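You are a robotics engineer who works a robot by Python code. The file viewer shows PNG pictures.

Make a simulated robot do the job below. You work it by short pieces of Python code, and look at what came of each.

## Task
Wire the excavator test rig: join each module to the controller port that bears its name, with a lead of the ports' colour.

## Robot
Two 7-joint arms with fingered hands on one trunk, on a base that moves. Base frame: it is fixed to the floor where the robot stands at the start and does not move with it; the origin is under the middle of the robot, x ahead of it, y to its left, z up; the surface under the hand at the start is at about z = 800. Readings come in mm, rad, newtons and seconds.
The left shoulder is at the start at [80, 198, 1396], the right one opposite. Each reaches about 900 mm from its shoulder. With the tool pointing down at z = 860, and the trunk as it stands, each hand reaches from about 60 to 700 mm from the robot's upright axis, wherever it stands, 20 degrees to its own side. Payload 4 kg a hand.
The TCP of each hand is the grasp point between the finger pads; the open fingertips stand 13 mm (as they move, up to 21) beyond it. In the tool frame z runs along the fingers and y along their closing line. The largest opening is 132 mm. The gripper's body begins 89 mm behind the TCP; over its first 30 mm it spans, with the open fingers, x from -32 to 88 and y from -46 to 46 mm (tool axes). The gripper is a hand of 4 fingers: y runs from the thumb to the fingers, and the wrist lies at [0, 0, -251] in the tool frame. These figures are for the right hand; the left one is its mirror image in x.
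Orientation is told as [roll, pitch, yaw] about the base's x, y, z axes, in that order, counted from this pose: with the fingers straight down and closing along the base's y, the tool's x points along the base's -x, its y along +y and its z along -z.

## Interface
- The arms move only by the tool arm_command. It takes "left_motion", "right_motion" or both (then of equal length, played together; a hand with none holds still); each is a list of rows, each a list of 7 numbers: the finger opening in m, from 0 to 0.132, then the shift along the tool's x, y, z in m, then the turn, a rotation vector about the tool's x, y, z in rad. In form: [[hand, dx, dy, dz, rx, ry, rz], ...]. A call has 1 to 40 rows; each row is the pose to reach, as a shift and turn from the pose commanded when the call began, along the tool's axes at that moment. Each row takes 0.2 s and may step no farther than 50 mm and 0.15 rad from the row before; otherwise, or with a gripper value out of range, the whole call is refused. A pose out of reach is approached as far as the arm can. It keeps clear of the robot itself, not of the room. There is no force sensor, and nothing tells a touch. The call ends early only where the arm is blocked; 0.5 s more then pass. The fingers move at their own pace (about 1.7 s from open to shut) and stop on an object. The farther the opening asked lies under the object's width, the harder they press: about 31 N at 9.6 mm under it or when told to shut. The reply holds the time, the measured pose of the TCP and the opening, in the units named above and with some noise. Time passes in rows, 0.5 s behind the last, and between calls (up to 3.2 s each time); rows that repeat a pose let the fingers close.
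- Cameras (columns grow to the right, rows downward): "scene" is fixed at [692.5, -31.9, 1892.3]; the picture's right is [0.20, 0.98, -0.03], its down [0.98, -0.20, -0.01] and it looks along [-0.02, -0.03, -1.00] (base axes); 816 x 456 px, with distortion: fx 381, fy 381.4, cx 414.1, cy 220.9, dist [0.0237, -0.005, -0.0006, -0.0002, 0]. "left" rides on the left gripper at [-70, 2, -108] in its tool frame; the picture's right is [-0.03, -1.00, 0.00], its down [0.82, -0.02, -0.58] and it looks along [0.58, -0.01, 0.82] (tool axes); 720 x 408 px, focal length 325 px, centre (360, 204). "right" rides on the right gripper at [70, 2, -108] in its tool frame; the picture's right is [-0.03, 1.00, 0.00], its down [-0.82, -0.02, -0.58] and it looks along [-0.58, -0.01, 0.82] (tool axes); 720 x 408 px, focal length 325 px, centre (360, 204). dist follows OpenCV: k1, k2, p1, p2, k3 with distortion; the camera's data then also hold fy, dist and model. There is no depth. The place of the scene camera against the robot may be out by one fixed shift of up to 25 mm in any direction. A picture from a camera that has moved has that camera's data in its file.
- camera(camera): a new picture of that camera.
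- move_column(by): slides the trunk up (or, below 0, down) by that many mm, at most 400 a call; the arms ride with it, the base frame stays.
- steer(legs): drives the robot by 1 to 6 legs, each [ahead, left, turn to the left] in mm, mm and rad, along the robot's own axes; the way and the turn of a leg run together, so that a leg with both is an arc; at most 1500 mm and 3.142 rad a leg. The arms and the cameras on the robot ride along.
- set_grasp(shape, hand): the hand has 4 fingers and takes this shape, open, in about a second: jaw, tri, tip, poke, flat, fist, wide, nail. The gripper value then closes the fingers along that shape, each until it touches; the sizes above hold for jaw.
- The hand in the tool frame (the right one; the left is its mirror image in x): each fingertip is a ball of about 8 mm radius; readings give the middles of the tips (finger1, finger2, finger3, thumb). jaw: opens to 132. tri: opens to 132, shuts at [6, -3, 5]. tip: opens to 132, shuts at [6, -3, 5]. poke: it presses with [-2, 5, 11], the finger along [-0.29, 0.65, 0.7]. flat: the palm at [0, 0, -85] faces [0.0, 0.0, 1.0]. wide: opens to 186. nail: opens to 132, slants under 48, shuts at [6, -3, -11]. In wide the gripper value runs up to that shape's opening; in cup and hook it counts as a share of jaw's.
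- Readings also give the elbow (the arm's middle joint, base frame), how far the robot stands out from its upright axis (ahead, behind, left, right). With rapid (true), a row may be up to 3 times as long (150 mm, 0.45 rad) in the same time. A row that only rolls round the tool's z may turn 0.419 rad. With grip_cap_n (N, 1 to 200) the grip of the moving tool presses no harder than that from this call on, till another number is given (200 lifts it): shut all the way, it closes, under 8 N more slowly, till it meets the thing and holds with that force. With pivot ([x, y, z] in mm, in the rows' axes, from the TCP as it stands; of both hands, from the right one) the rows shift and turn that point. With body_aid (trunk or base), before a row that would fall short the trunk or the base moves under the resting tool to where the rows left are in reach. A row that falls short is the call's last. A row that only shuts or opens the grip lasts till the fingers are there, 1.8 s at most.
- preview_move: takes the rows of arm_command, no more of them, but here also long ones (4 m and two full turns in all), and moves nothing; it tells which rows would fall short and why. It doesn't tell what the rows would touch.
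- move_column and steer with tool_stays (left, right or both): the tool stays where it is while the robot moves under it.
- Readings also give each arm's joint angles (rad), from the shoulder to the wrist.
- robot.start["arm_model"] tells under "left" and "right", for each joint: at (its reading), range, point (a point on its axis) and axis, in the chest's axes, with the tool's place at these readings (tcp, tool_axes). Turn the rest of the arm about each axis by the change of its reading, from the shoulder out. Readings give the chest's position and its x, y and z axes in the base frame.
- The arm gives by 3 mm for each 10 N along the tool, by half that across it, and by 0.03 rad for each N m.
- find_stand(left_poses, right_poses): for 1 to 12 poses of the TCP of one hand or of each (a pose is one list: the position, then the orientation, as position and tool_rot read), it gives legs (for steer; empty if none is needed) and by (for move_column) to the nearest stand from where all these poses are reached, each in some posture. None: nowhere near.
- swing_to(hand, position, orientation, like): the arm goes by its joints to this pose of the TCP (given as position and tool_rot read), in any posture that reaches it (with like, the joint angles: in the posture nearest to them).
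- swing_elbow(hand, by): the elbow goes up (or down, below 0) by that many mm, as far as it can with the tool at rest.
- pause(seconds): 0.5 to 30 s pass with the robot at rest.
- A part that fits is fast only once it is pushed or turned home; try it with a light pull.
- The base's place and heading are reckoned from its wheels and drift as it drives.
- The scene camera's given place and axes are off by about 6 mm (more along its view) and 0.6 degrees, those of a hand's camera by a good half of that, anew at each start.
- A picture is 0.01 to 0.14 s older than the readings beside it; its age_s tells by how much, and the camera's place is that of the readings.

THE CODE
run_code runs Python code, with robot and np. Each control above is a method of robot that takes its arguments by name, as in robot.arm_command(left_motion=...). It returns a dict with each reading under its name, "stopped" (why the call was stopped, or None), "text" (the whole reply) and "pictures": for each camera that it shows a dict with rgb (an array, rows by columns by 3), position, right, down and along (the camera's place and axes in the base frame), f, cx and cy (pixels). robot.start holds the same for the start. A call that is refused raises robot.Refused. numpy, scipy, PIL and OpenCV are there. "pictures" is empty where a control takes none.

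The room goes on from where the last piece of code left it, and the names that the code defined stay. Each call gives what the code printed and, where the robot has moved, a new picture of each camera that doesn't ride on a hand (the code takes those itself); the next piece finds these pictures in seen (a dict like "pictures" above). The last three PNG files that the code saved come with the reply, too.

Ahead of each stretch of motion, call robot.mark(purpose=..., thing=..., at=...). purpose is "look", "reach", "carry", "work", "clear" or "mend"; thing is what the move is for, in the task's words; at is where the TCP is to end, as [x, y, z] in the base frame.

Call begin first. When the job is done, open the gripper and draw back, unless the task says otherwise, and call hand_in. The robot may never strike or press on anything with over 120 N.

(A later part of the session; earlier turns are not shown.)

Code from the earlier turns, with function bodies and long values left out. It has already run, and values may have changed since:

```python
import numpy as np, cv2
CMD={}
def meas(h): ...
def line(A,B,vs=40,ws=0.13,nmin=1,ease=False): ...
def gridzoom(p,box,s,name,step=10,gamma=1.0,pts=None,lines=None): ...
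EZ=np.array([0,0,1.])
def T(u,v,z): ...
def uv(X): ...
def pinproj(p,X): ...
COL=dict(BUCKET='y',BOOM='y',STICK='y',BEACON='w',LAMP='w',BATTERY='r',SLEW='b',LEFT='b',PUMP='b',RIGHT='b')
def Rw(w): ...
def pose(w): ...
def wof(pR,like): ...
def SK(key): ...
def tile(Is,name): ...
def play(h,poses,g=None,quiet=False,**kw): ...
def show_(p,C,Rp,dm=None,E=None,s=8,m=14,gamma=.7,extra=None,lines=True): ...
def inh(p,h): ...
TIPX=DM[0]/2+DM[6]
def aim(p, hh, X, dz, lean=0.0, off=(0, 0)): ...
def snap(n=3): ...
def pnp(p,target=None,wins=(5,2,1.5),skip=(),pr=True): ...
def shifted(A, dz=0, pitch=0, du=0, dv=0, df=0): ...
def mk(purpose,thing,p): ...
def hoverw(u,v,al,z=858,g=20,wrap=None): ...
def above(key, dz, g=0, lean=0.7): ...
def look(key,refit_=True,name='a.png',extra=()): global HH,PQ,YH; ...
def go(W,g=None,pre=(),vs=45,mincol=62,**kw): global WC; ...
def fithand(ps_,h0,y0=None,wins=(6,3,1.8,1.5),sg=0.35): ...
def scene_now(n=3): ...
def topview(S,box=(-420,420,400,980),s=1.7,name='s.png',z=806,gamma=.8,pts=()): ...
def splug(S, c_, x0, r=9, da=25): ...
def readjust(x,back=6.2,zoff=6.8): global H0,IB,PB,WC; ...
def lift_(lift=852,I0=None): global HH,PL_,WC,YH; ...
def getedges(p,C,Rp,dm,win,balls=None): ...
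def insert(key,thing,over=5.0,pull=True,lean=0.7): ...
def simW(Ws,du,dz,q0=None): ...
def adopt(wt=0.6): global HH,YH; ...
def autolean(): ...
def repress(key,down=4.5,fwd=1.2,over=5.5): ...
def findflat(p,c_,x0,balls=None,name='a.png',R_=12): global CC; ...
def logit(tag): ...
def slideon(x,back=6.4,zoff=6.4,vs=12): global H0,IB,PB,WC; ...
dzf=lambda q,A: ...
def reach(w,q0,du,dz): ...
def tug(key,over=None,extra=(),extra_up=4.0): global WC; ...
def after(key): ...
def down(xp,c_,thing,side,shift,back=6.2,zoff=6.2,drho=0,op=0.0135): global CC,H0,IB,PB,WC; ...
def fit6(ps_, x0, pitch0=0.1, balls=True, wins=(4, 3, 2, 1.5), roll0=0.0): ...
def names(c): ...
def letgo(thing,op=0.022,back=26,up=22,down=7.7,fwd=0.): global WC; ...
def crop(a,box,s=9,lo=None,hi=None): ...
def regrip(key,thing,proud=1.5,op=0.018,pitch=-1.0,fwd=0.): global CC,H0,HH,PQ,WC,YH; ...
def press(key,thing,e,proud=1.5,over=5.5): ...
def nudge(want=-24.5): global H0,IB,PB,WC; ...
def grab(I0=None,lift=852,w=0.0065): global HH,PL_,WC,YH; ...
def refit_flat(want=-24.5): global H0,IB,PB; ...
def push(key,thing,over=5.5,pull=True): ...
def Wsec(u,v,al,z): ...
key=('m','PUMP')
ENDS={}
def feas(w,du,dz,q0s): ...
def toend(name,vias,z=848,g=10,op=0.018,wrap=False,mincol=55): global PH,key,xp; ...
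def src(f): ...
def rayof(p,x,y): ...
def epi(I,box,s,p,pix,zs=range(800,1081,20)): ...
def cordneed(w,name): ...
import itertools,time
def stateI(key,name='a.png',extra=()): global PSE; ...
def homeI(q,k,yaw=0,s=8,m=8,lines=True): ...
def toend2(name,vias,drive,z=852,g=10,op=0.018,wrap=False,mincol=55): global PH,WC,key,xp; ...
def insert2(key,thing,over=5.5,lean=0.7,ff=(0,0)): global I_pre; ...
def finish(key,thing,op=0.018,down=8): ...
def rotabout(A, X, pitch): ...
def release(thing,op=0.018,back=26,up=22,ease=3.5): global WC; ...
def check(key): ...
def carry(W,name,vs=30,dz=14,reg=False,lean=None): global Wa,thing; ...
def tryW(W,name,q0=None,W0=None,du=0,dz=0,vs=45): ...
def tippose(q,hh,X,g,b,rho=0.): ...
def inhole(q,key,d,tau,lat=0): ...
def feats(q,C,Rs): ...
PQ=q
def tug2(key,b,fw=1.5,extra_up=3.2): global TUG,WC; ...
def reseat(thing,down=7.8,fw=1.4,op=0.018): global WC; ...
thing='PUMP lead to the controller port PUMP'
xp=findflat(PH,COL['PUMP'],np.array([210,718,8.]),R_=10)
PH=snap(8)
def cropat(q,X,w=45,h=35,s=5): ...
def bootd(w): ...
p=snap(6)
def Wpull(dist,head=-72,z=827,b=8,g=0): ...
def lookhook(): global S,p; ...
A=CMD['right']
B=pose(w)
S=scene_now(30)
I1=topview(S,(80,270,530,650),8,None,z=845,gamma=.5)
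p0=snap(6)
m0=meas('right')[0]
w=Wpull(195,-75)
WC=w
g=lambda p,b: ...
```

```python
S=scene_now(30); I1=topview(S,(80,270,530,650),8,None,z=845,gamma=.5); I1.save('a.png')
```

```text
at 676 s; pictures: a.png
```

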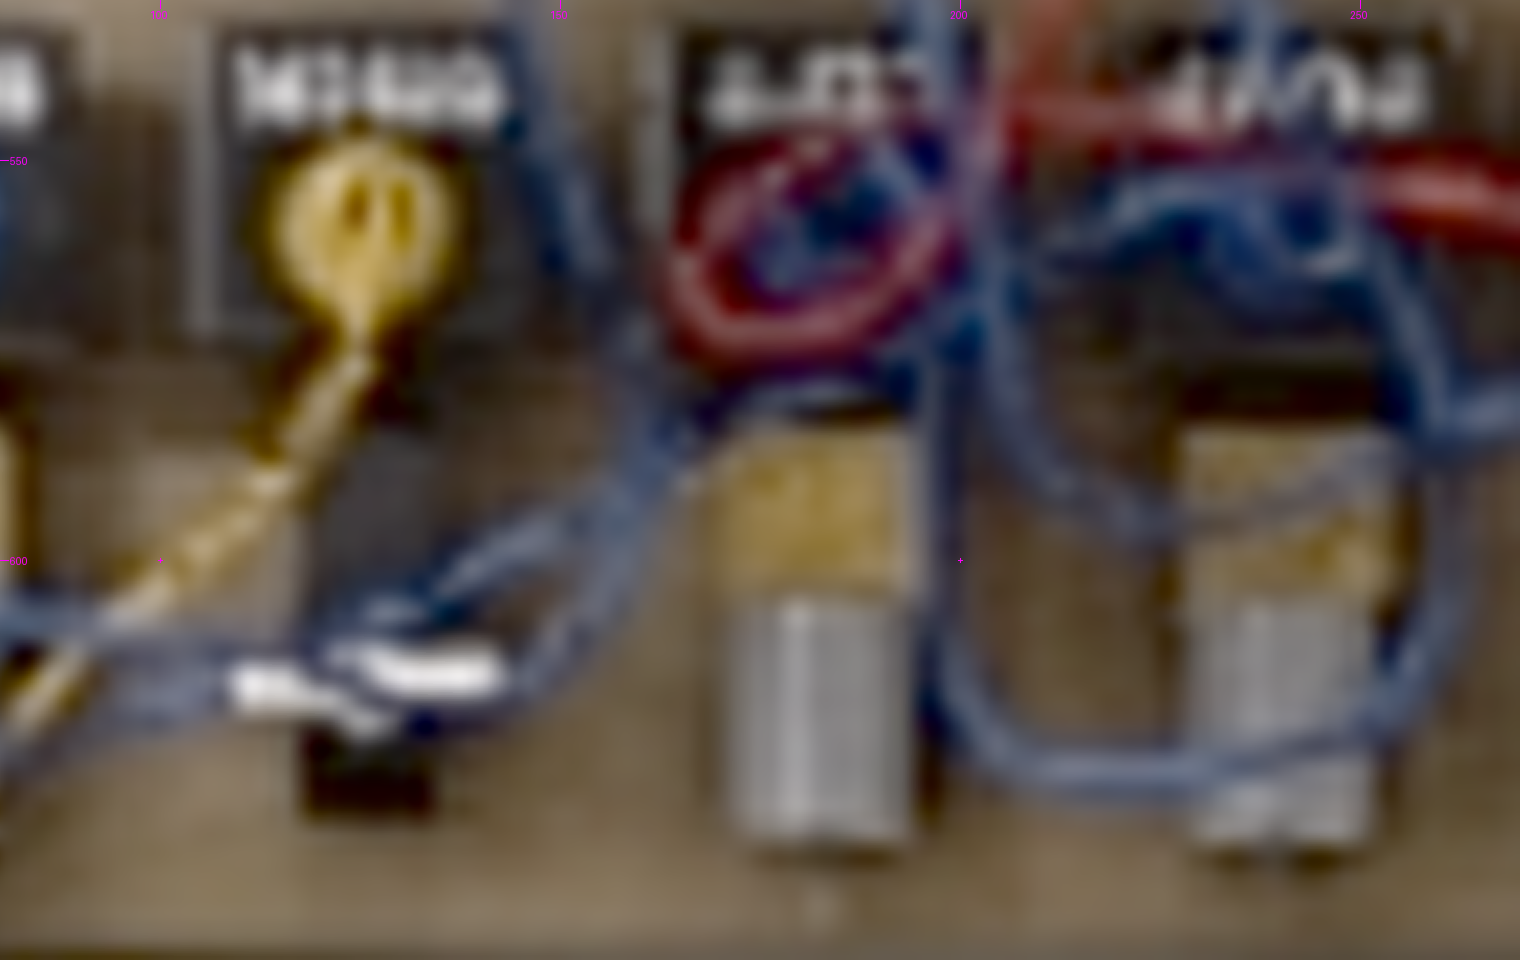

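```python
WP=T(200,572,872)
def need2(w):
    R=Rw(np.array(w,float)); B=T(*w[:3])+R@np.array([36,0,-10.]); return round(float(np.linalg.norm(B-WP)))
W=[[-106,654,837,0,10,-257],[-108,638,885,-6,24,-254],[-92,630,950,-12,38,-246]]
print(need2(WC),[need2(w) for w in W],tryW(W,'PUMP'))
go(W,0.002,vs=16,mincol=55,grip_cap_n=20); lookhook()
```

```text
285 [282, 279, 272] (np.int64(0), 72, 926, 5, array([ 0.79, -0.54,  0.71,  2.28,  1.48,  2.6 ,  2.27]), 405)
t 678.1 pinch [-93.1 629.1 949.5] err [-1.1 -0.8 -0.5] [-0.003 -0.004 -0.   ] q [0.785, -0.525, 0.691, 2.292, 1.471, 2.606, 2.267] zc 1238.3 p1 [ 10.3   3.7 -10.9   4.8] p2 [ 4.2 -5.9]
at 681 s; pictures: scene, a.png
```

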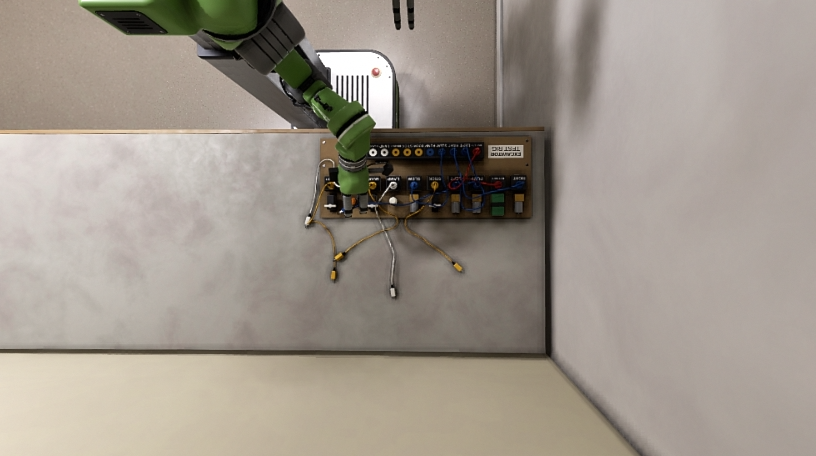

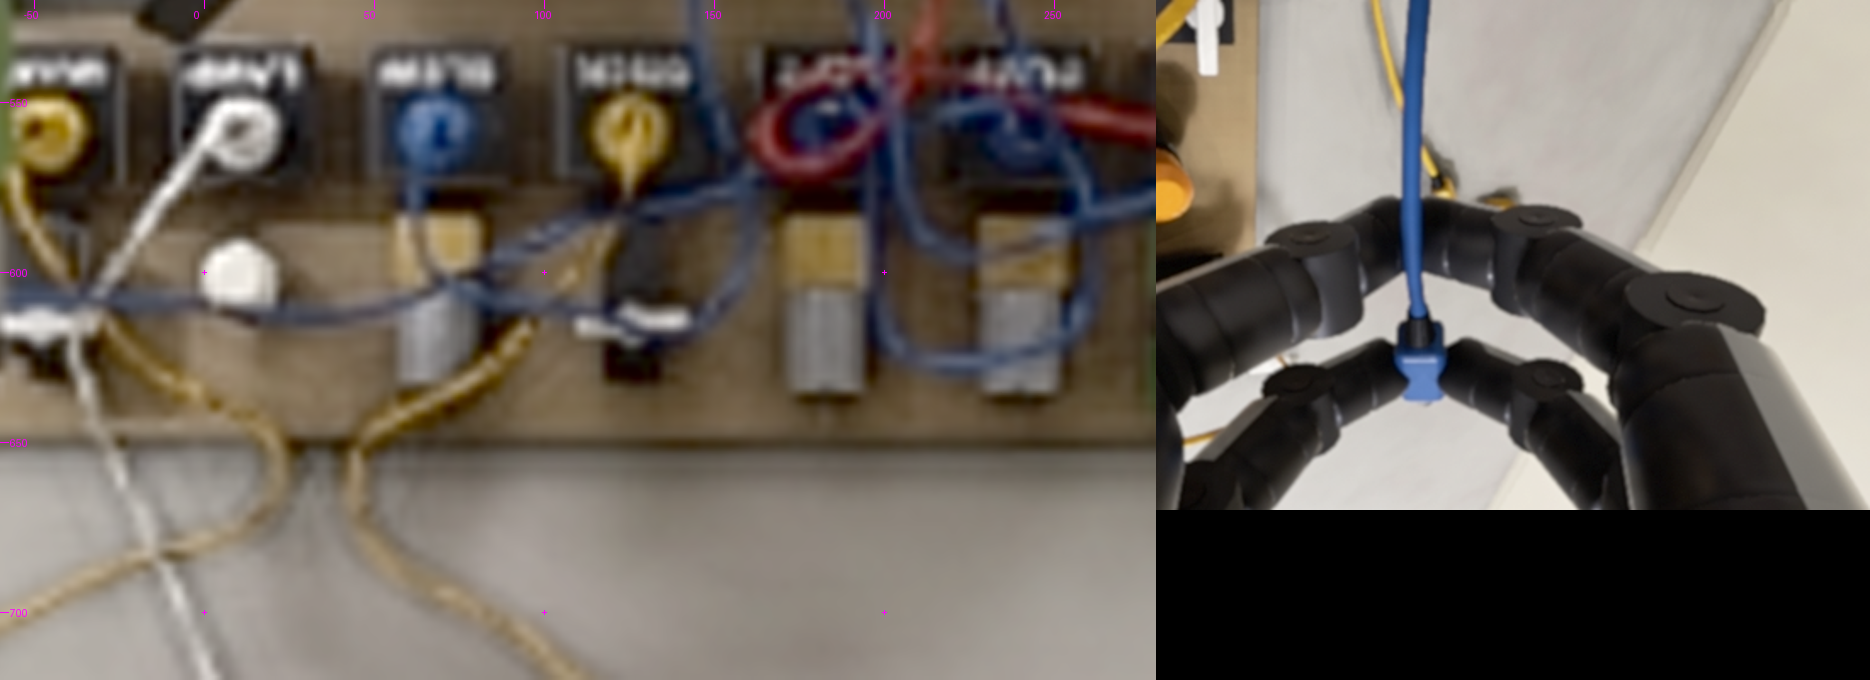

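```python
p=snap(8); H0=np.array([-20.5,0,6.8,0,0,0]); outs=[]
for y0 in ([0,0,0,0,.3,0],[1,0,0,0,.38,0]):
    y,hh,E=fithand([p],H0,np.array(y0,float),wins=(6,4,2.5,1.5),sg=0.8); print(y[:3].round(2),np.degrees(y[3:]).round(1),hh[:3].round(1),[len(e) for e in E]); outs.append(show_(p,*inh(p,hh),None,E,s=7,m=12))
tile(outs,'a.png'); YH=y.copy(); HH=hh.copy()
W=[[-50,690,990,-8,40,-228],[35,745,1015,4,45,-200],[125,770,1030,14,52,-170]]
print([need2(w) for w in W],tryW(W,'PUMP'))
Wa=above(key,14,g=30,lean=0); print(Wa); tail=[[Wa[0]+2,Wa[1]+3,960,30,Wa[4]+3,0],[Wa[0],Wa[1],905,30,Wa[4],0],Wa]
for W2 in ([[165,690,1070,22,68,-105],[180,570,1045,27,76,-35]],[[175,690,1060,24,72,-105],[195,570,1035,28,80,-35]]):
    print([need2(w) for w in W2+tail],tryW(W+W2+tail,'PUMP'))
```

```text
[ 0.67 -0.37  0.66] [-0.2 21.8 -0.2] [-19.   -0.4   8.3] [37, 13, 7, 12, 6]
[ 0.67 -0.38  0.66] [-0.3 21.8 -0.1] [-19.   -0.4   8.3] [37, 13, 7, 12, 6]
[265, 245, 236] (np.int64(0), 76, 938, 13, array([ 0.74, -0.09,  0.79,  1.74,  2.05,  1.97,  1.12]), 370)
[112.479 462.612 869.34   30.     68.157   0.   ]
[238, 208, 184, 153, 140] (np.int64(0), 47, 938, 37, array([-0.36, -0.93,  0.84,  1.82,  1.42,  1.79, -0.77]), 370)
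[227, 195, 184, 153, 140] (np.int64(0), 53, 938, 37, array([-0.36, -0.9 ,  0.8 ,  1.85,  1.42,  1.79, -0.78]), 370)
at 685 s; pictures: a.png
```

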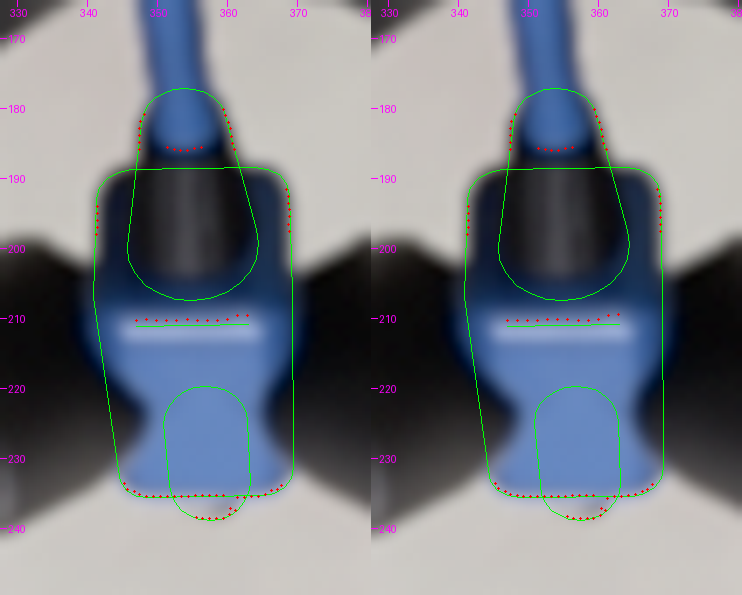

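```python
for W2 in ([[185,690,1055,26,74,-105],[210,570,1030,30,80,-35]],[[180,690,1050,30,76,-105],[205,570,1025,32,82,-35]]):
    print(tryW(W+W2+tail,'PUMP'))
mk('carry',thing,SK(key)+EZ*30)
W=[[-52,692,990,-8,40,-228],[35,752,1015,6,47,-200],[128,775,1032,18,58,-168]]; print([need2(w) for w in W])
go(W,0.002,vs=30,mincol=55,grip_cap_n=16)
S=scene_now(10); I1=topview(S,(-60,300,480,800),3.0,None,z=845,gamma=.55); p=snap(4)
tile([I1,gridzoom(p,(200,0,620,300),1.7,None,step=0,gamma=.75)],'a.png')
```

```text
(np.int64(0), 56, 938, 37, array([-0.36, -0.89,  0.78,  1.86,  1.42,  1.8 , -0.79]), 370)
(np.int64(0), 53, 933, 37, array([-0.36, -0.86,  0.74,  1.89,  1.41,  1.8 , -0.81]), 370)
[267, 249, 241]
t 688.1 pinch [ 127.3  775.8 1033. ] err [-0.8  0.8  1. ] [ 0.002 -0.001 -0.006] q [0.763, -0.106, 0.668, 1.859, 2.173, 1.777, 1.122] zc 1238.7 p1 [  9.7   5.7 -10.9   4.8] p2 [ 4.2 -5.9]
at 688 s; pictures: scene, a.png
```

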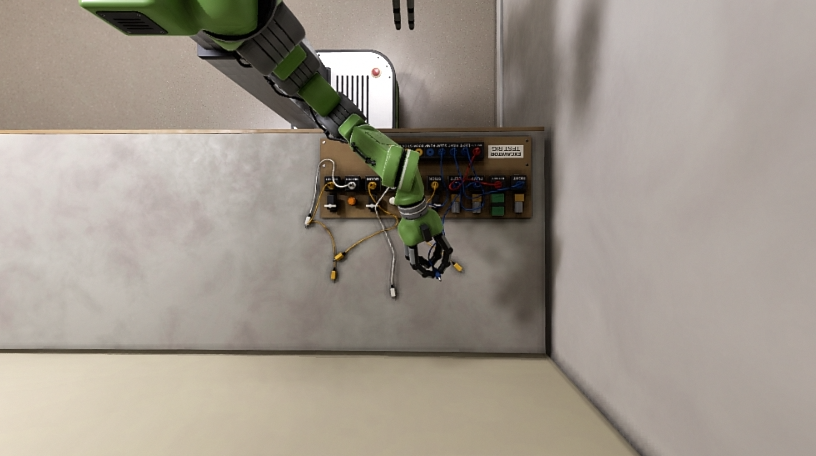

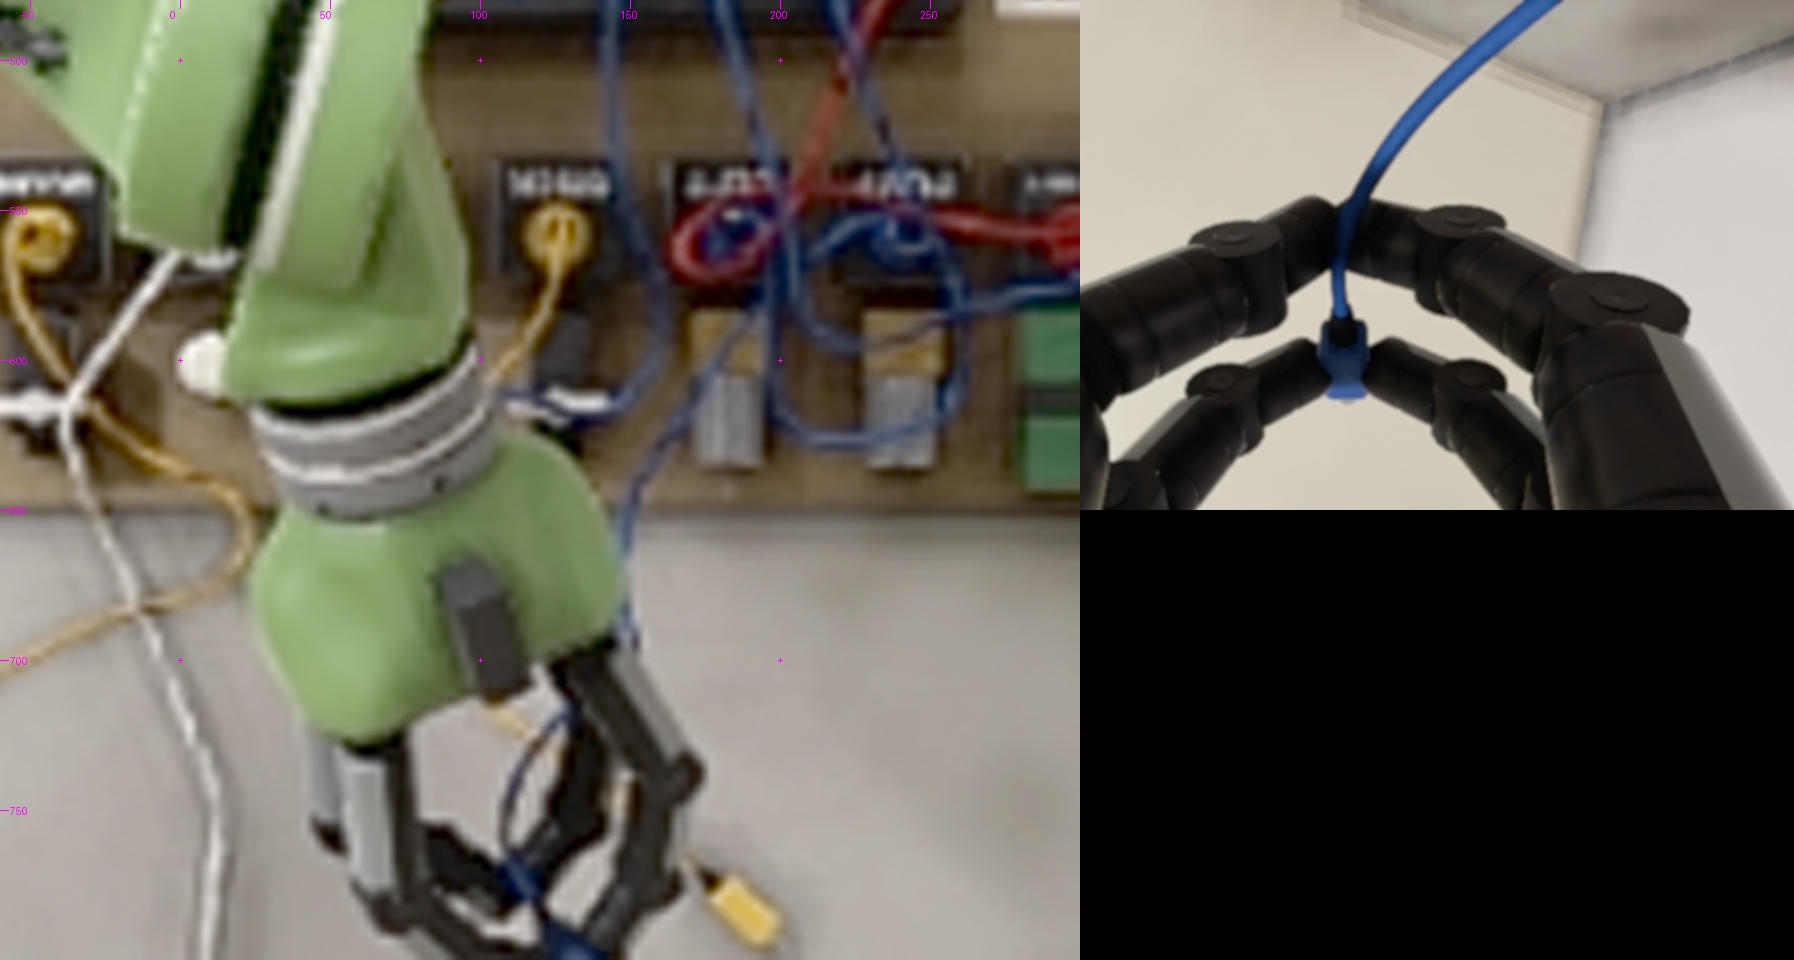

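```python
opts=[[[185,700,1065,24,72,-110],[215,575,1045,28,80,-38]],[[195,700,1060,24,74,-110],[225,575,1040,28,82,-38]],[[185,700,1055,22,78,-110],[215,570,1030,26,84,-38]]]
Wa=above(key,14,g=30,lean=0)
for tl in ([[Wa[0]+2,Wa[1]+3,960,30,Wa[4]+3,0]],[[Wa[0]+8,Wa[1]+3,965,30,Wa[4]+8,0]]):
    for W2 in opts: print(tryW(W2+tl+[[Wa[0],Wa[1],905,30,Wa[4],0],Wa],'PUMP'))
```

```text
(np.int64(0), 63, 941, 25, array([-0.36, -0.86,  0.73,  1.89,  1.41,  1.8 , -0.8 ]), 331)
(np.int64(0), 66, 937, 25, array([-0.36, -0.85,  0.72,  1.9 ,  1.41,  1.81, -0.81]), 324)
(np.int64(0), 68, 931, 25, array([-0.36, -0.85,  0.71,  1.91,  1.41,  1.81, -0.81]), 325)
(np.int64(0), 64, 941, 25, array([-0.36, -0.86,  0.73,  1.9 ,  1.41,  1.8 , -0.81]), 331)
(np.int64(0), 67, 937, 25, array([-0.36, -0.85,  0.71,  1.91,  1.41,  1.81, -0.81]), 324)
(np.int64(0), 69, 931, 25, array([-0.36, -0.84,  0.7 ,  1.91,  1.41,  1.81, -0.82]), 325)
at 688 s; pictures: none, as the robot has not moved
```

```python
go(opts[0]+[[Wa[0]+8,Wa[1]+3,965,30,Wa[4]+6,0],[Wa[0],Wa[1],905,30,Wa[4],0],Wa],0.002,vs=30,mincol=55,grip_cap_n=14); e=look(key)
```

```text
t 693.9 pinch [112.  463.5 868.2] err [-0.5  0.8 -1.1] [0.001 0.002 0.   ] q [-0.36, -0.866, 0.728, 1.895, 1.414, 1.798, -0.798] zc 1239.4 p1 [ 11.2   5.1 -12.2   4.6] p2 [ 3.7 -6.2]
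pnp d [-0.43  0.66  0.85] rot [ 0.001  0.003 -0.001] {'mBOOM': (22, np.float64(-0.02)), 'mLAMP': (36, np.float64(-0.05)), 'mLEFT': (24, np.float64(-0.1)), 'mPUMP': (17, np.float64(-0.04)), 'mBATTERY': (38, np.float64(-0.08)), 'mRIGHT': (36, np.float64(-0.06)), 'cBOOM': (35, np.float64(-0.09)), 'cPUMP': (41, np.float64(-0.19)), 'cBATTERY': (27, np.float64(-0.06))} med 0.09
refit [ 1.36 -0.59  0.76] [-0.3 25.1  0.6] tip moves [ 1.31 -0.48  1.27]
tip-socket [-0.88  1.42 13.74] axis [0. 0.]
at 694 s; pictures: scene, a.png
```

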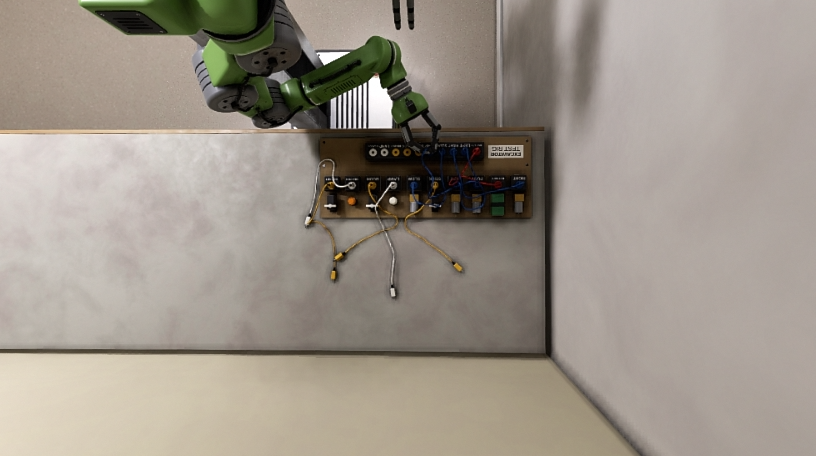

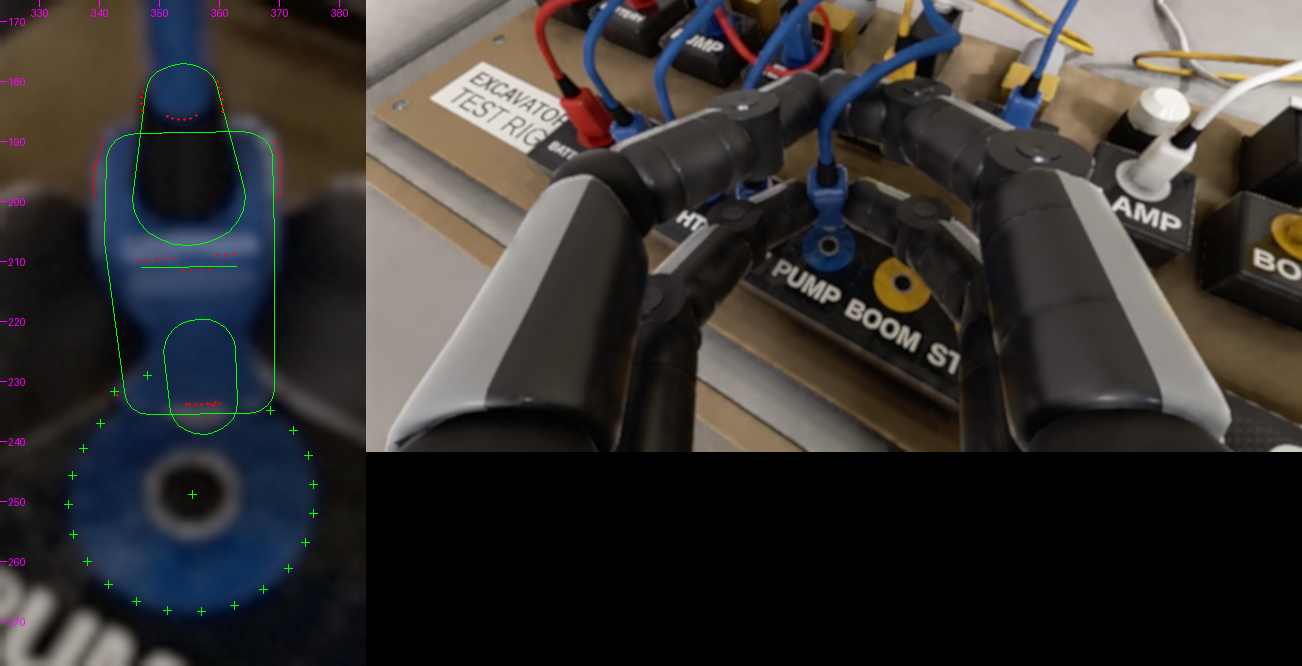

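```python
def insert3(key,thing,over=5.3,lean=0.0,fw=1.2,pp=1.2):
    global I_pre,B0
    play('right',line(CMD['right'],aim(PQ,HH,SK(key),2.5,lean=lean),vs=8,ws=0.03))
    e=look(key,False,None); C,Rp=inh(PQ,HH); I_pre=show_(PQ,C,Rp,None,None,s=5,m=14,extra=pinproj(PQ,SK(key)),lines=False); B0=dzf(PQ,PQ['cmd'])
    if np.hypot(*e[:2])>2.0 or not 0.3<e[2]<5.5: I_pre.save('a.png'); raise RuntimeError('look again')
    A=shifted(CMD['right'],0,0,-e[0],-e[1]); L=e[2]+9.0; D=L+over; tv=uv(Rp[:,0])[:2]*(TIPX-18-HH[0])*.8
    mk('work',thing,shifted(A,-D)[0])
    first=[shifted(A,-max(e[2]-1.5,0))] if np.hypot(*e[:2])>0.6 else []
    ps=first
    for t in (.2,.38,.52,.66,.8,.91,1):
        x=D*t-e[2]; g=np.interp(x,[2,5,10.5,9+over],[0,2,2.3,over])/over
        ps.append(shifted(A,-D*t,pp*g,*(tv*np.clip((x-2.5)/5,0,1)),df=fw*g))
    play('right',ps,0.002,grip_cap_n=200)
    return stateI(key,extra=[I_pre])
adopt(0.7); print(HH[:3],np.degrees(HH[3:])); co=insert3(key,thing,over=5.3,lean=0,fw=2.0,pp=0.1)
```

```text
[-18.393  -0.598   8.397] [-0.262 24.15   0.64 ]
t 694.7 pinch [111.8 461.  856.5] err [-1.2 -0.1 -1.2] [-0.001 -0.002 -0.006] q [-0.347, -0.855, 0.733, 1.88, 1.454, 1.805, -0.826] zc 1239.4 p1 [ 11.2   5.1 -12.2   4.6] p2 [ 3.7 -6.2]
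pnp d [-0.28  0.55  1.23] rot [ 0.001  0.004 -0.003] {'mLAMP': (36, np.float64(-0.03)), 'mSLEW': (40, np.float64(-0.07)), 'mSTICK': (28, np.float64(0.07)), 'mLEFT': (24, np.float64(-0.03)), 'mPUMP': (18, np.float64(-0.03)), 'mBATTERY': (36, np.float64(0.03)), 'mRIGHT': (20, np.float64(-0.09)), 'cLAMP': (17, np.float64(-0.09)), 'cBOOM': (20, np.float64(-0.03)), 'cLEFT': (17, np.float64(-0.03)), 'cBATTERY': (26, np.float64(0.01))} med 0.07
tip-socket [-0.79 -1.12  2.79] axis [-0.5 -0.1]
t 696.7 pinch [113.6 462.3 844.5] err [-1.1 -1.7  3.9] [-0.001  0.006 -0.002] q [-0.337, -0.834, 0.705, 1.852, 1.468, 1.768, -0.778] zc 1237.6 p1 [10.2  5.4 -9.9  4.9] p2 [ 3.6 -4.6]
tip if no slip [ 0.74  0.06 -9.4 ] centre off [ 0.8   0.05 -0.5 ] pinch off [-1.17 -2.21 12.86]  boot -0.11 front 4.05
at 697 s; pictures: scene, a.png
```

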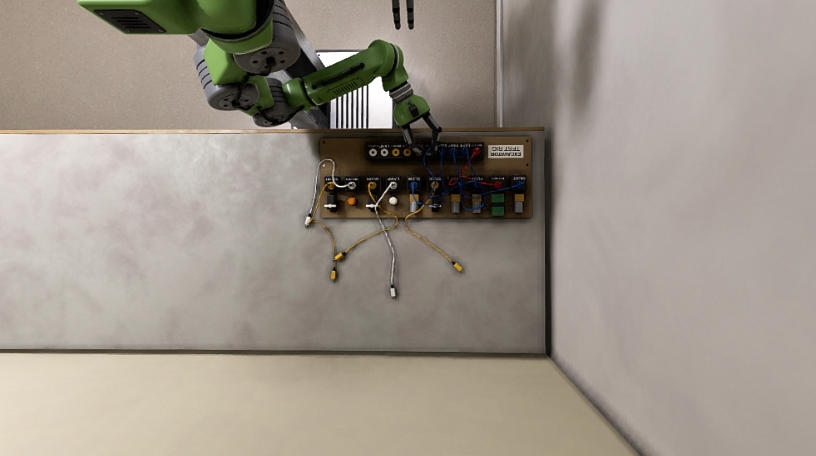

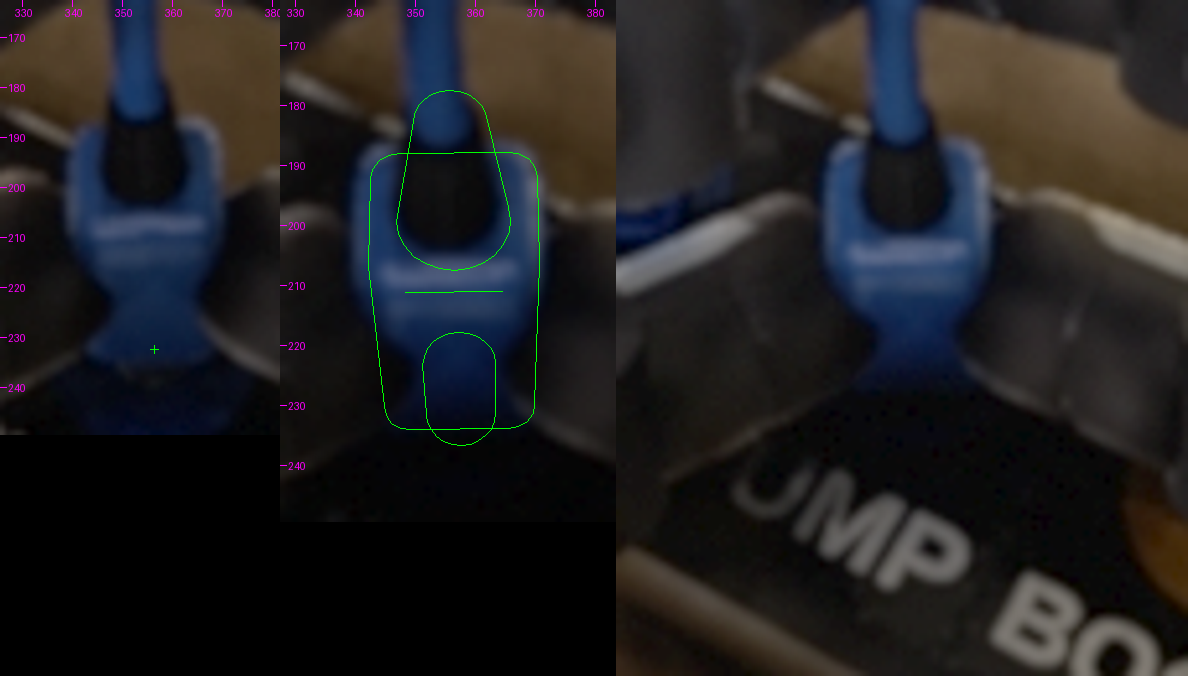

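```python
g1,rise=tug2(key,B0,fw=2.0)
```

```text
t 697.7 pinch [111.9 462.8 846.2] err [-1.7  0.7 -2.5] [-0.003 -0.002 -0.005] q [-0.34, -0.841, 0.714, 1.859, 1.466, 1.78, -0.794] zc 1237.7 p1 [11.1  5.1 -9.9  4.9] p2 [ 4.2 -6.2]
push gave 4.9, pull gives -1.8, hand rose 1.4
at 698 s; pictures: scene, a.png
```

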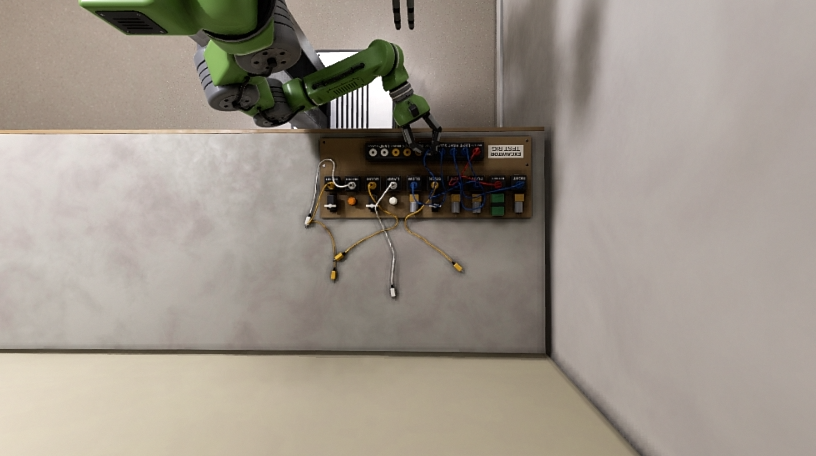

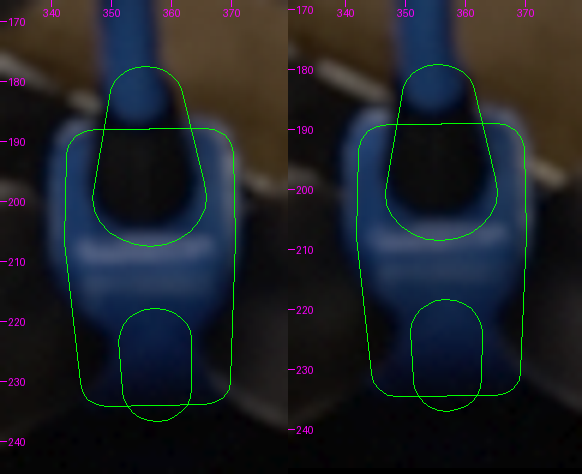

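```python
A=CMD['right']; play('right',[shifted(A,-4.3,df=.6),shifted(A,-7.8,df=1.8)],0.002,quiet=True,grip_cap_n=200)
N=shifted(CMD['right'],3.4,df=-1.3); E_=shifted(N,24,-10,df=-34); mk('clear',thing,E_[0])
play('right',[N],0.02,grip_cap_n=200); p=snap(4); gridzoom(p,(160,0,560,300),3,'a.png',step=0,gamma=.6)
```

```text
t 699.2 pinch [113.4 461.8 843.6] err [-0.5 -0.8 -0.7] [-0.005 -0.001 -0.005] q [-0.339, -0.836, 0.707, 1.854, 1.468, 1.773, -0.784] zc 1236.9 p1 [ 17.2   5.3 -16.9   4.6] p2 [ 16.3 -17.1]
at 699 s; pictures: scene, a.png
```

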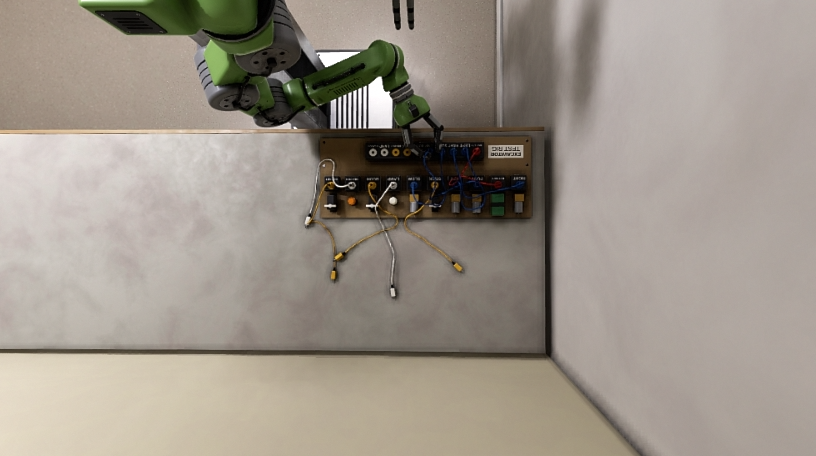

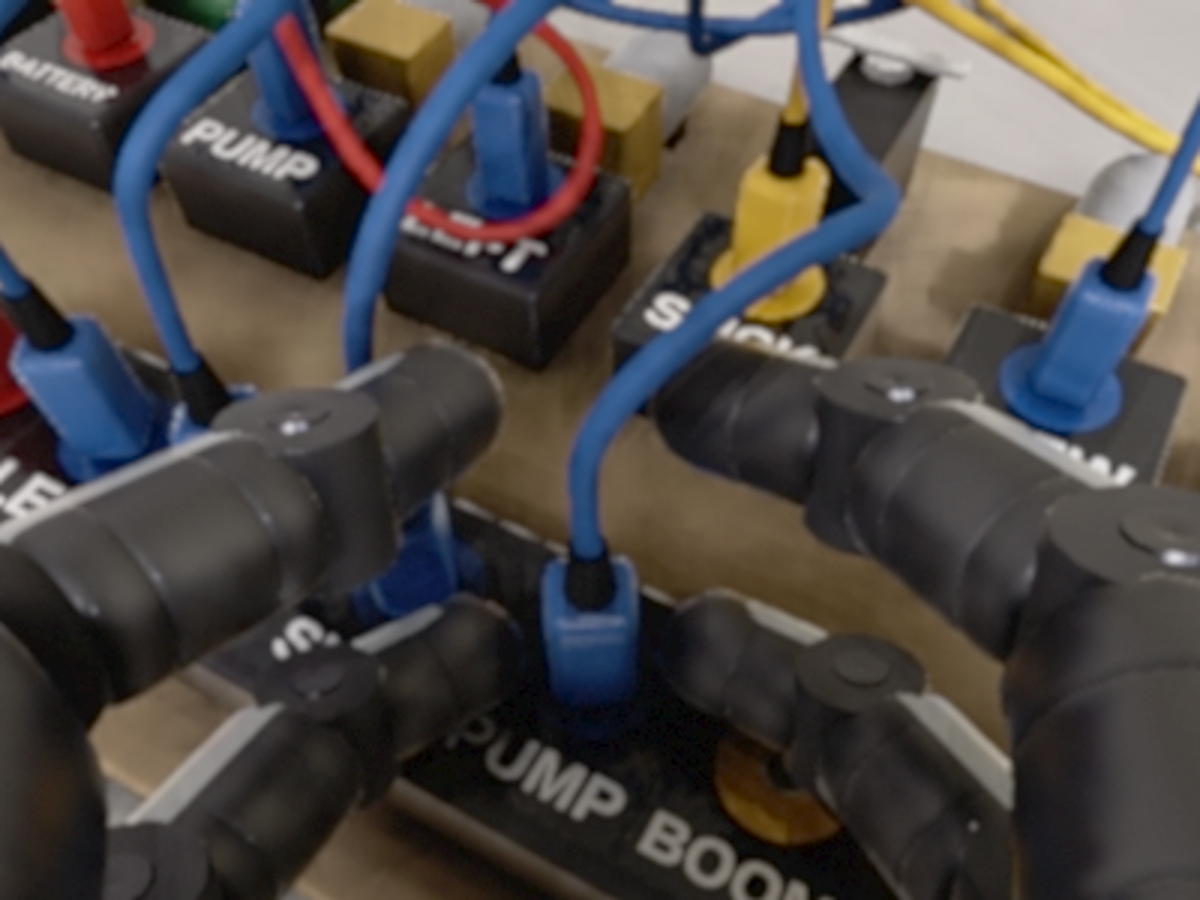

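```python
E_=shifted(N,22,-12,df=-36); play('right',[shifted(N,1.5,-2,df=-12),shifted(N,7,-6,df=-26),E_],0.018); WC=wof(E_,[0,0,0,30,80,0]); S=check(key)
```

```text
t 700.9 pinch [ 95.8 431.7 864.8] err [-0.3  0.4 -1.6] [ 0.002 -0.    -0.002] q [-0.621, -0.843, 0.7, 1.773, 1.084, 2.065, -0.749] zc 1237.0 p1 [ 16.9   6.7 -16.9   4.6] p2 [ 16.5 -17.1]
free plug: boot 0.37 front 1.80
at 701 s; pictures: scene, a.png, s.png
```

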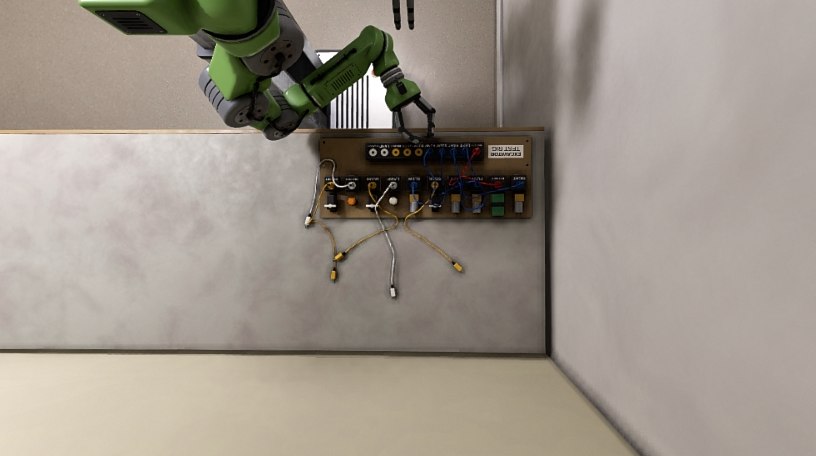

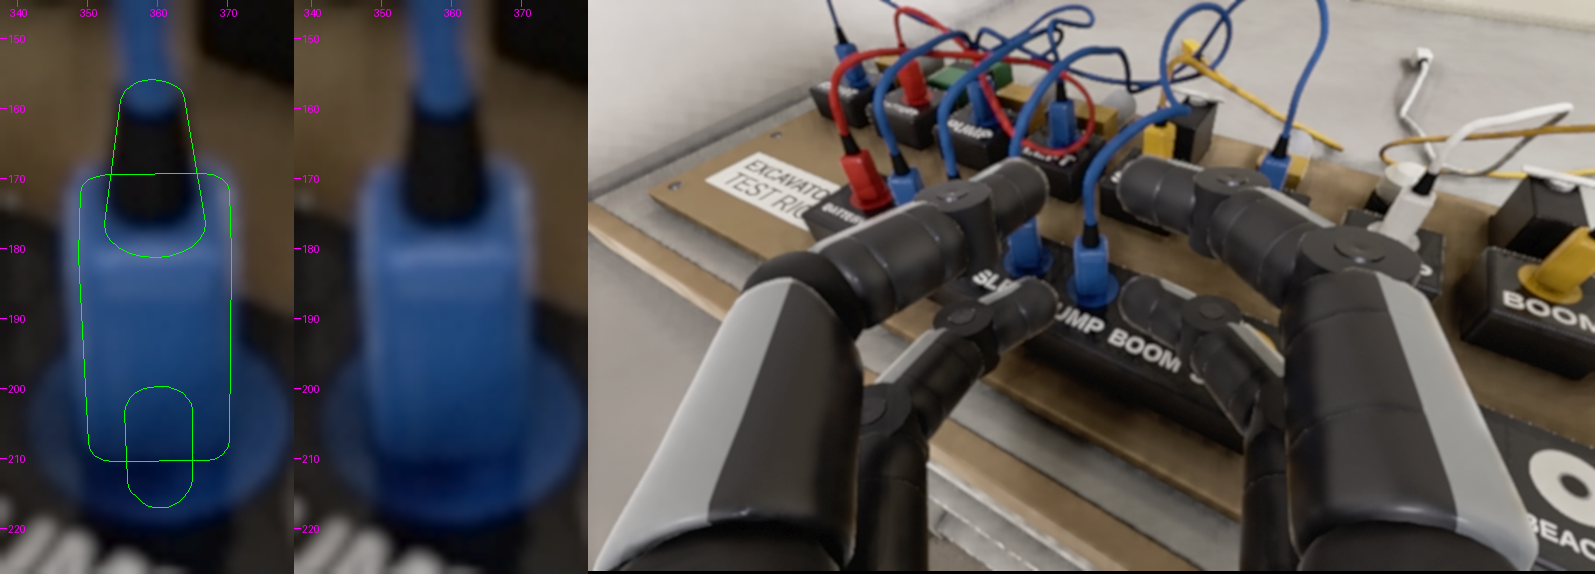

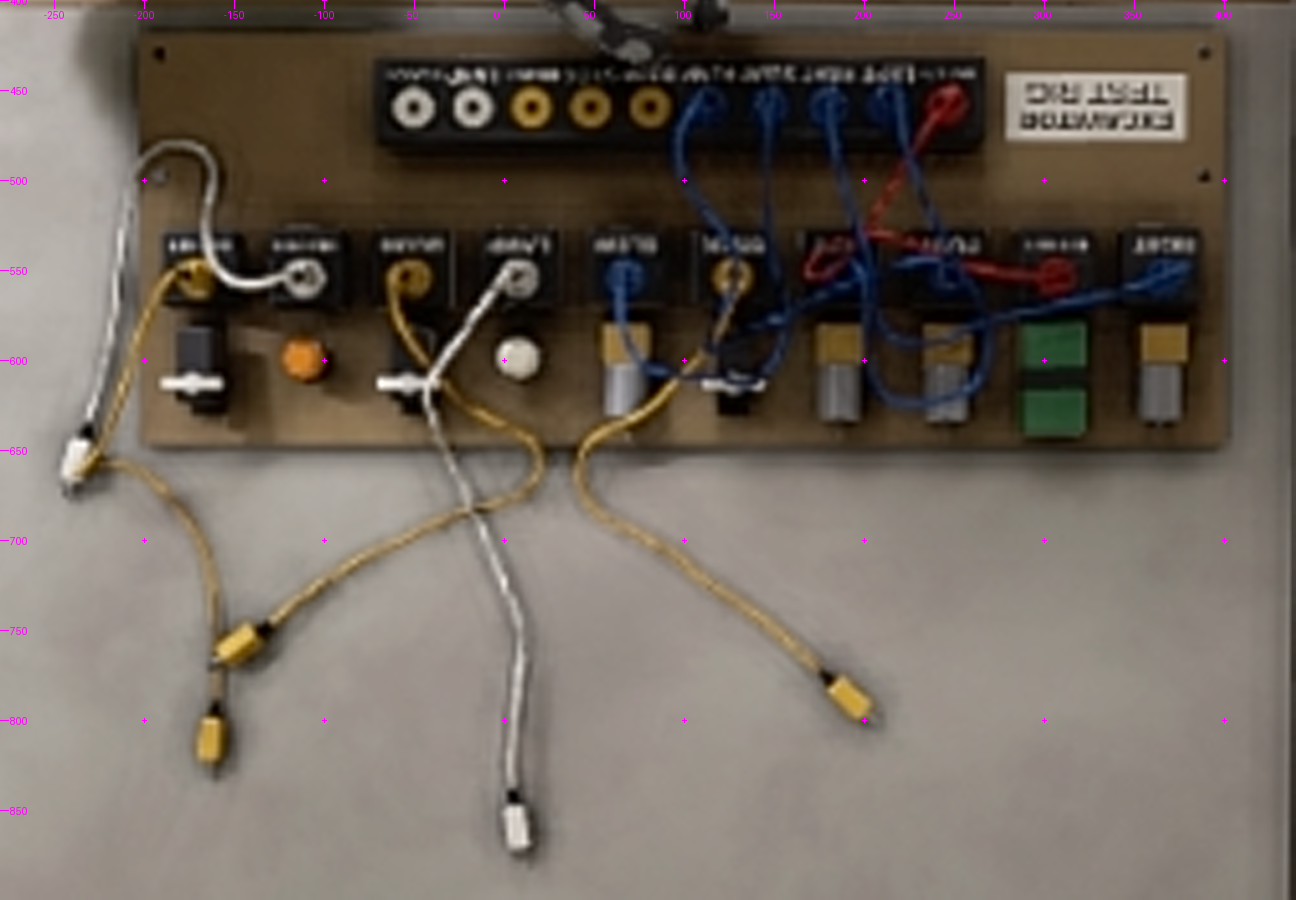

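```python
p=snap(10); q=pnp(p,key,pr=False)
tile([homeI(q,('m',n_),10,s=7,m=7,lines=l) for n_ in ['PUMP','LEFT','BATTERY'] for l in (True,False)],'a.png')
tile([homeI(q,k_,y_,s=6,m=7) for k_,y_ in [(('c','BATTERY'),30),(('c','LEFT'),30),(('m','RIGHT'),10),(('m','LAMP'),10)]],'s.png')
```

```text
at 701 s; pictures: a.png, s.png
```

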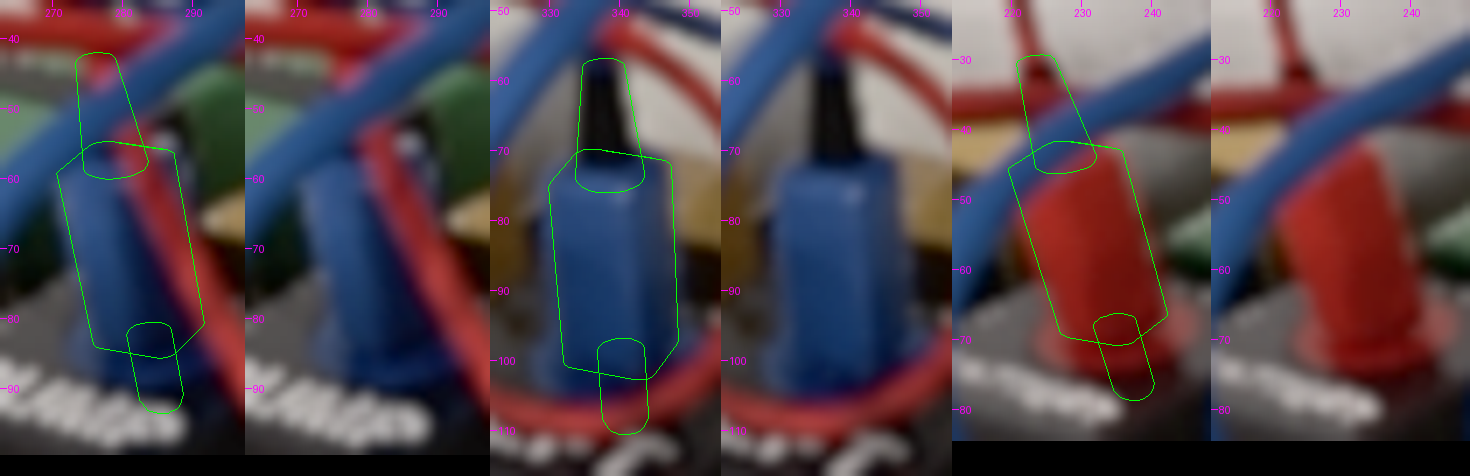

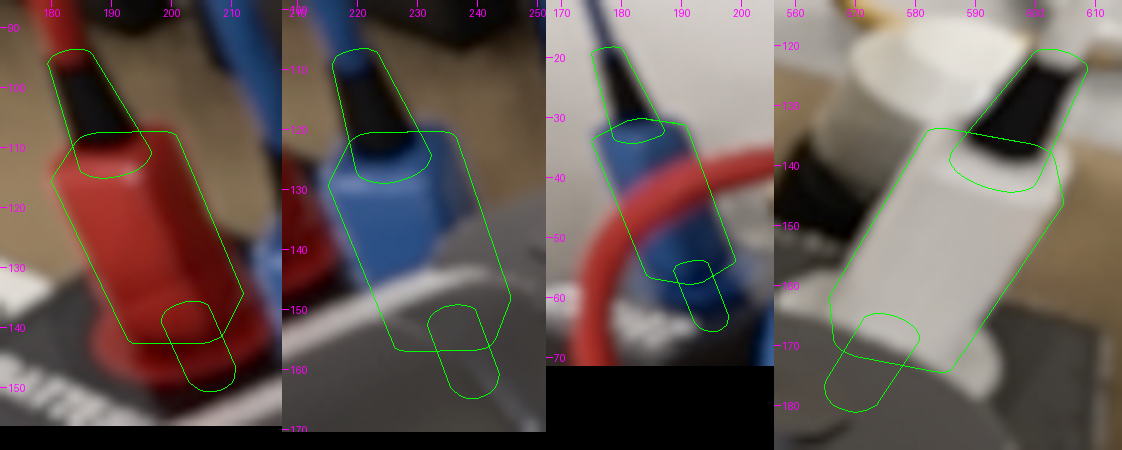

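```python
ENDS['BOOM']=splug(S,COL['BOOM'],np.array([-147,757,-60.]),8,15); print(ENDS['BOOM'])
Wh=hoverw(*ENDS['BOOM'],z=850,g=5); print(Wh); r=Wh[5]
for vias in ([[85,432,930,26,80,0],[85,500,990,16,74,.1],[45,620,990,8,52,.38],[-70,725,930,4,24,.74]],[[85,432,930,28,82,0],[95,510,990,22,78,.1],[50,640,990,14,58,.38],[-70,735,930,8,28,.74]]):
    print(tryW([v[:5]+[r*v[5]] for v in vias]+[Wh],'BOOM'))
```

```text
[-148.   757.   -62.5]
[-141.791  753.768  850.       5.       0.    -247.5  ]
(np.int64(0), 40, 938, 35, array([ 1.43, -0.12,  1.04,  1.15,  1.86,  2.84,  1.52]), 288)
(np.int64(0), 27, 938, 36, array([ 1.43, -0.12,  1.04,  1.15,  1.86,  2.84,  1.52]), 289)
at 701 s; pictures: none, as the robot has not moved
```

```python
res=[]
for u2,u3,g2,b2,g3,b3 in itertools.product((100,130),(70,110),(0,12),(66,78),(-8,8),(50,64)):
    vias=[[95,432,930,22,78,0],[u2,505,985,g2,b2,.1],[u3,630,985,g3,b3,.38],[-50,735,930,4,28,.74]]
    t=tryW([v[:5]+[r*v[5]] for v in vias]+[Wh],'BOOM'); res.append((t[1],t[0],t[3],t[2],u2,u3,g2,b2,g3,b3))
for x in sorted(res,reverse=True)[:14]: print(x)
```

```text
(85, np.int64(0), 35, 929, 130, 110, 0, 78, -8, 64)
(85, np.int64(0), 35, 927, 130, 110, 0, 78, -8, 50)
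(84, np.int64(0), 36, 923, 130, 110, 0, 66, -8, 64)
(83, np.int64(0), 35, 924, 130, 110, 0, 66, -8, 50)
(82, np.int64(0), 35, 923, 130, 70, 0, 66, -8, 50)
(81, np.int64(0), 36, 920, 130, 70, 0, 66, -8, 64)
(78, np.int64(0), 35, 928, 130, 110, 0, 66, 8, 50)
(77, np.int64(0), 35, 929, 100, 110, 0, 78, -8, 64)
(77, np.int64(0), 35, 927, 130, 70, 0, 78, -8, 50)
(77, np.int64(0), 35, 927, 100, 110, 0, 78, -8, 50)
(76, np.int64(0), 36, 923, 100, 110, 0, 66, -8, 64)
(76, np.int64(0), 35, 929, 130, 110, 12, 78, -8, 64)
(75, np.int64(0), 36, 920, 130, 110, 0, 66, 8, 64)
(75, np.int64(0), 35, 928, 130, 110, 12, 78, -8, 50)
at 701 s; pictures: none, as the robot has not moved
```

```python
toend('BOOM',[[95,432,935,20,78,0],[102,505,995,0,70,.1],[85,630,992,-8,52,.38],[-50,735,930,2,27,.74]],z=850,g=5)
print(xp); tile([gridzoom(PH,(0,0,720,408),1.5,None,step=0,gamma=.75),gridzoom(PH,(300,110,420,240),5,None,step=0,gamma=.75)],'a.png')
```

```text
t 709.1 pinch [-143.2  754.4  850.3] err [-1.4  0.7  0.3] [-0.001 -0.002  0.002] q [1.431, -0.106, 0.969, 1.204, 1.827, 2.88, 1.485] zc 1242.0 p1 [ 16.9   6.7 -16.9   4.6] p2 [ 16.5 -17.1]
plug [-146.3  760.1  -52.5] edges [75, 20, 18, 3, 6] res 1.82 POOR
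[-146.299  760.056  -52.541]
at 709 s; pictures: scene, a.png
```

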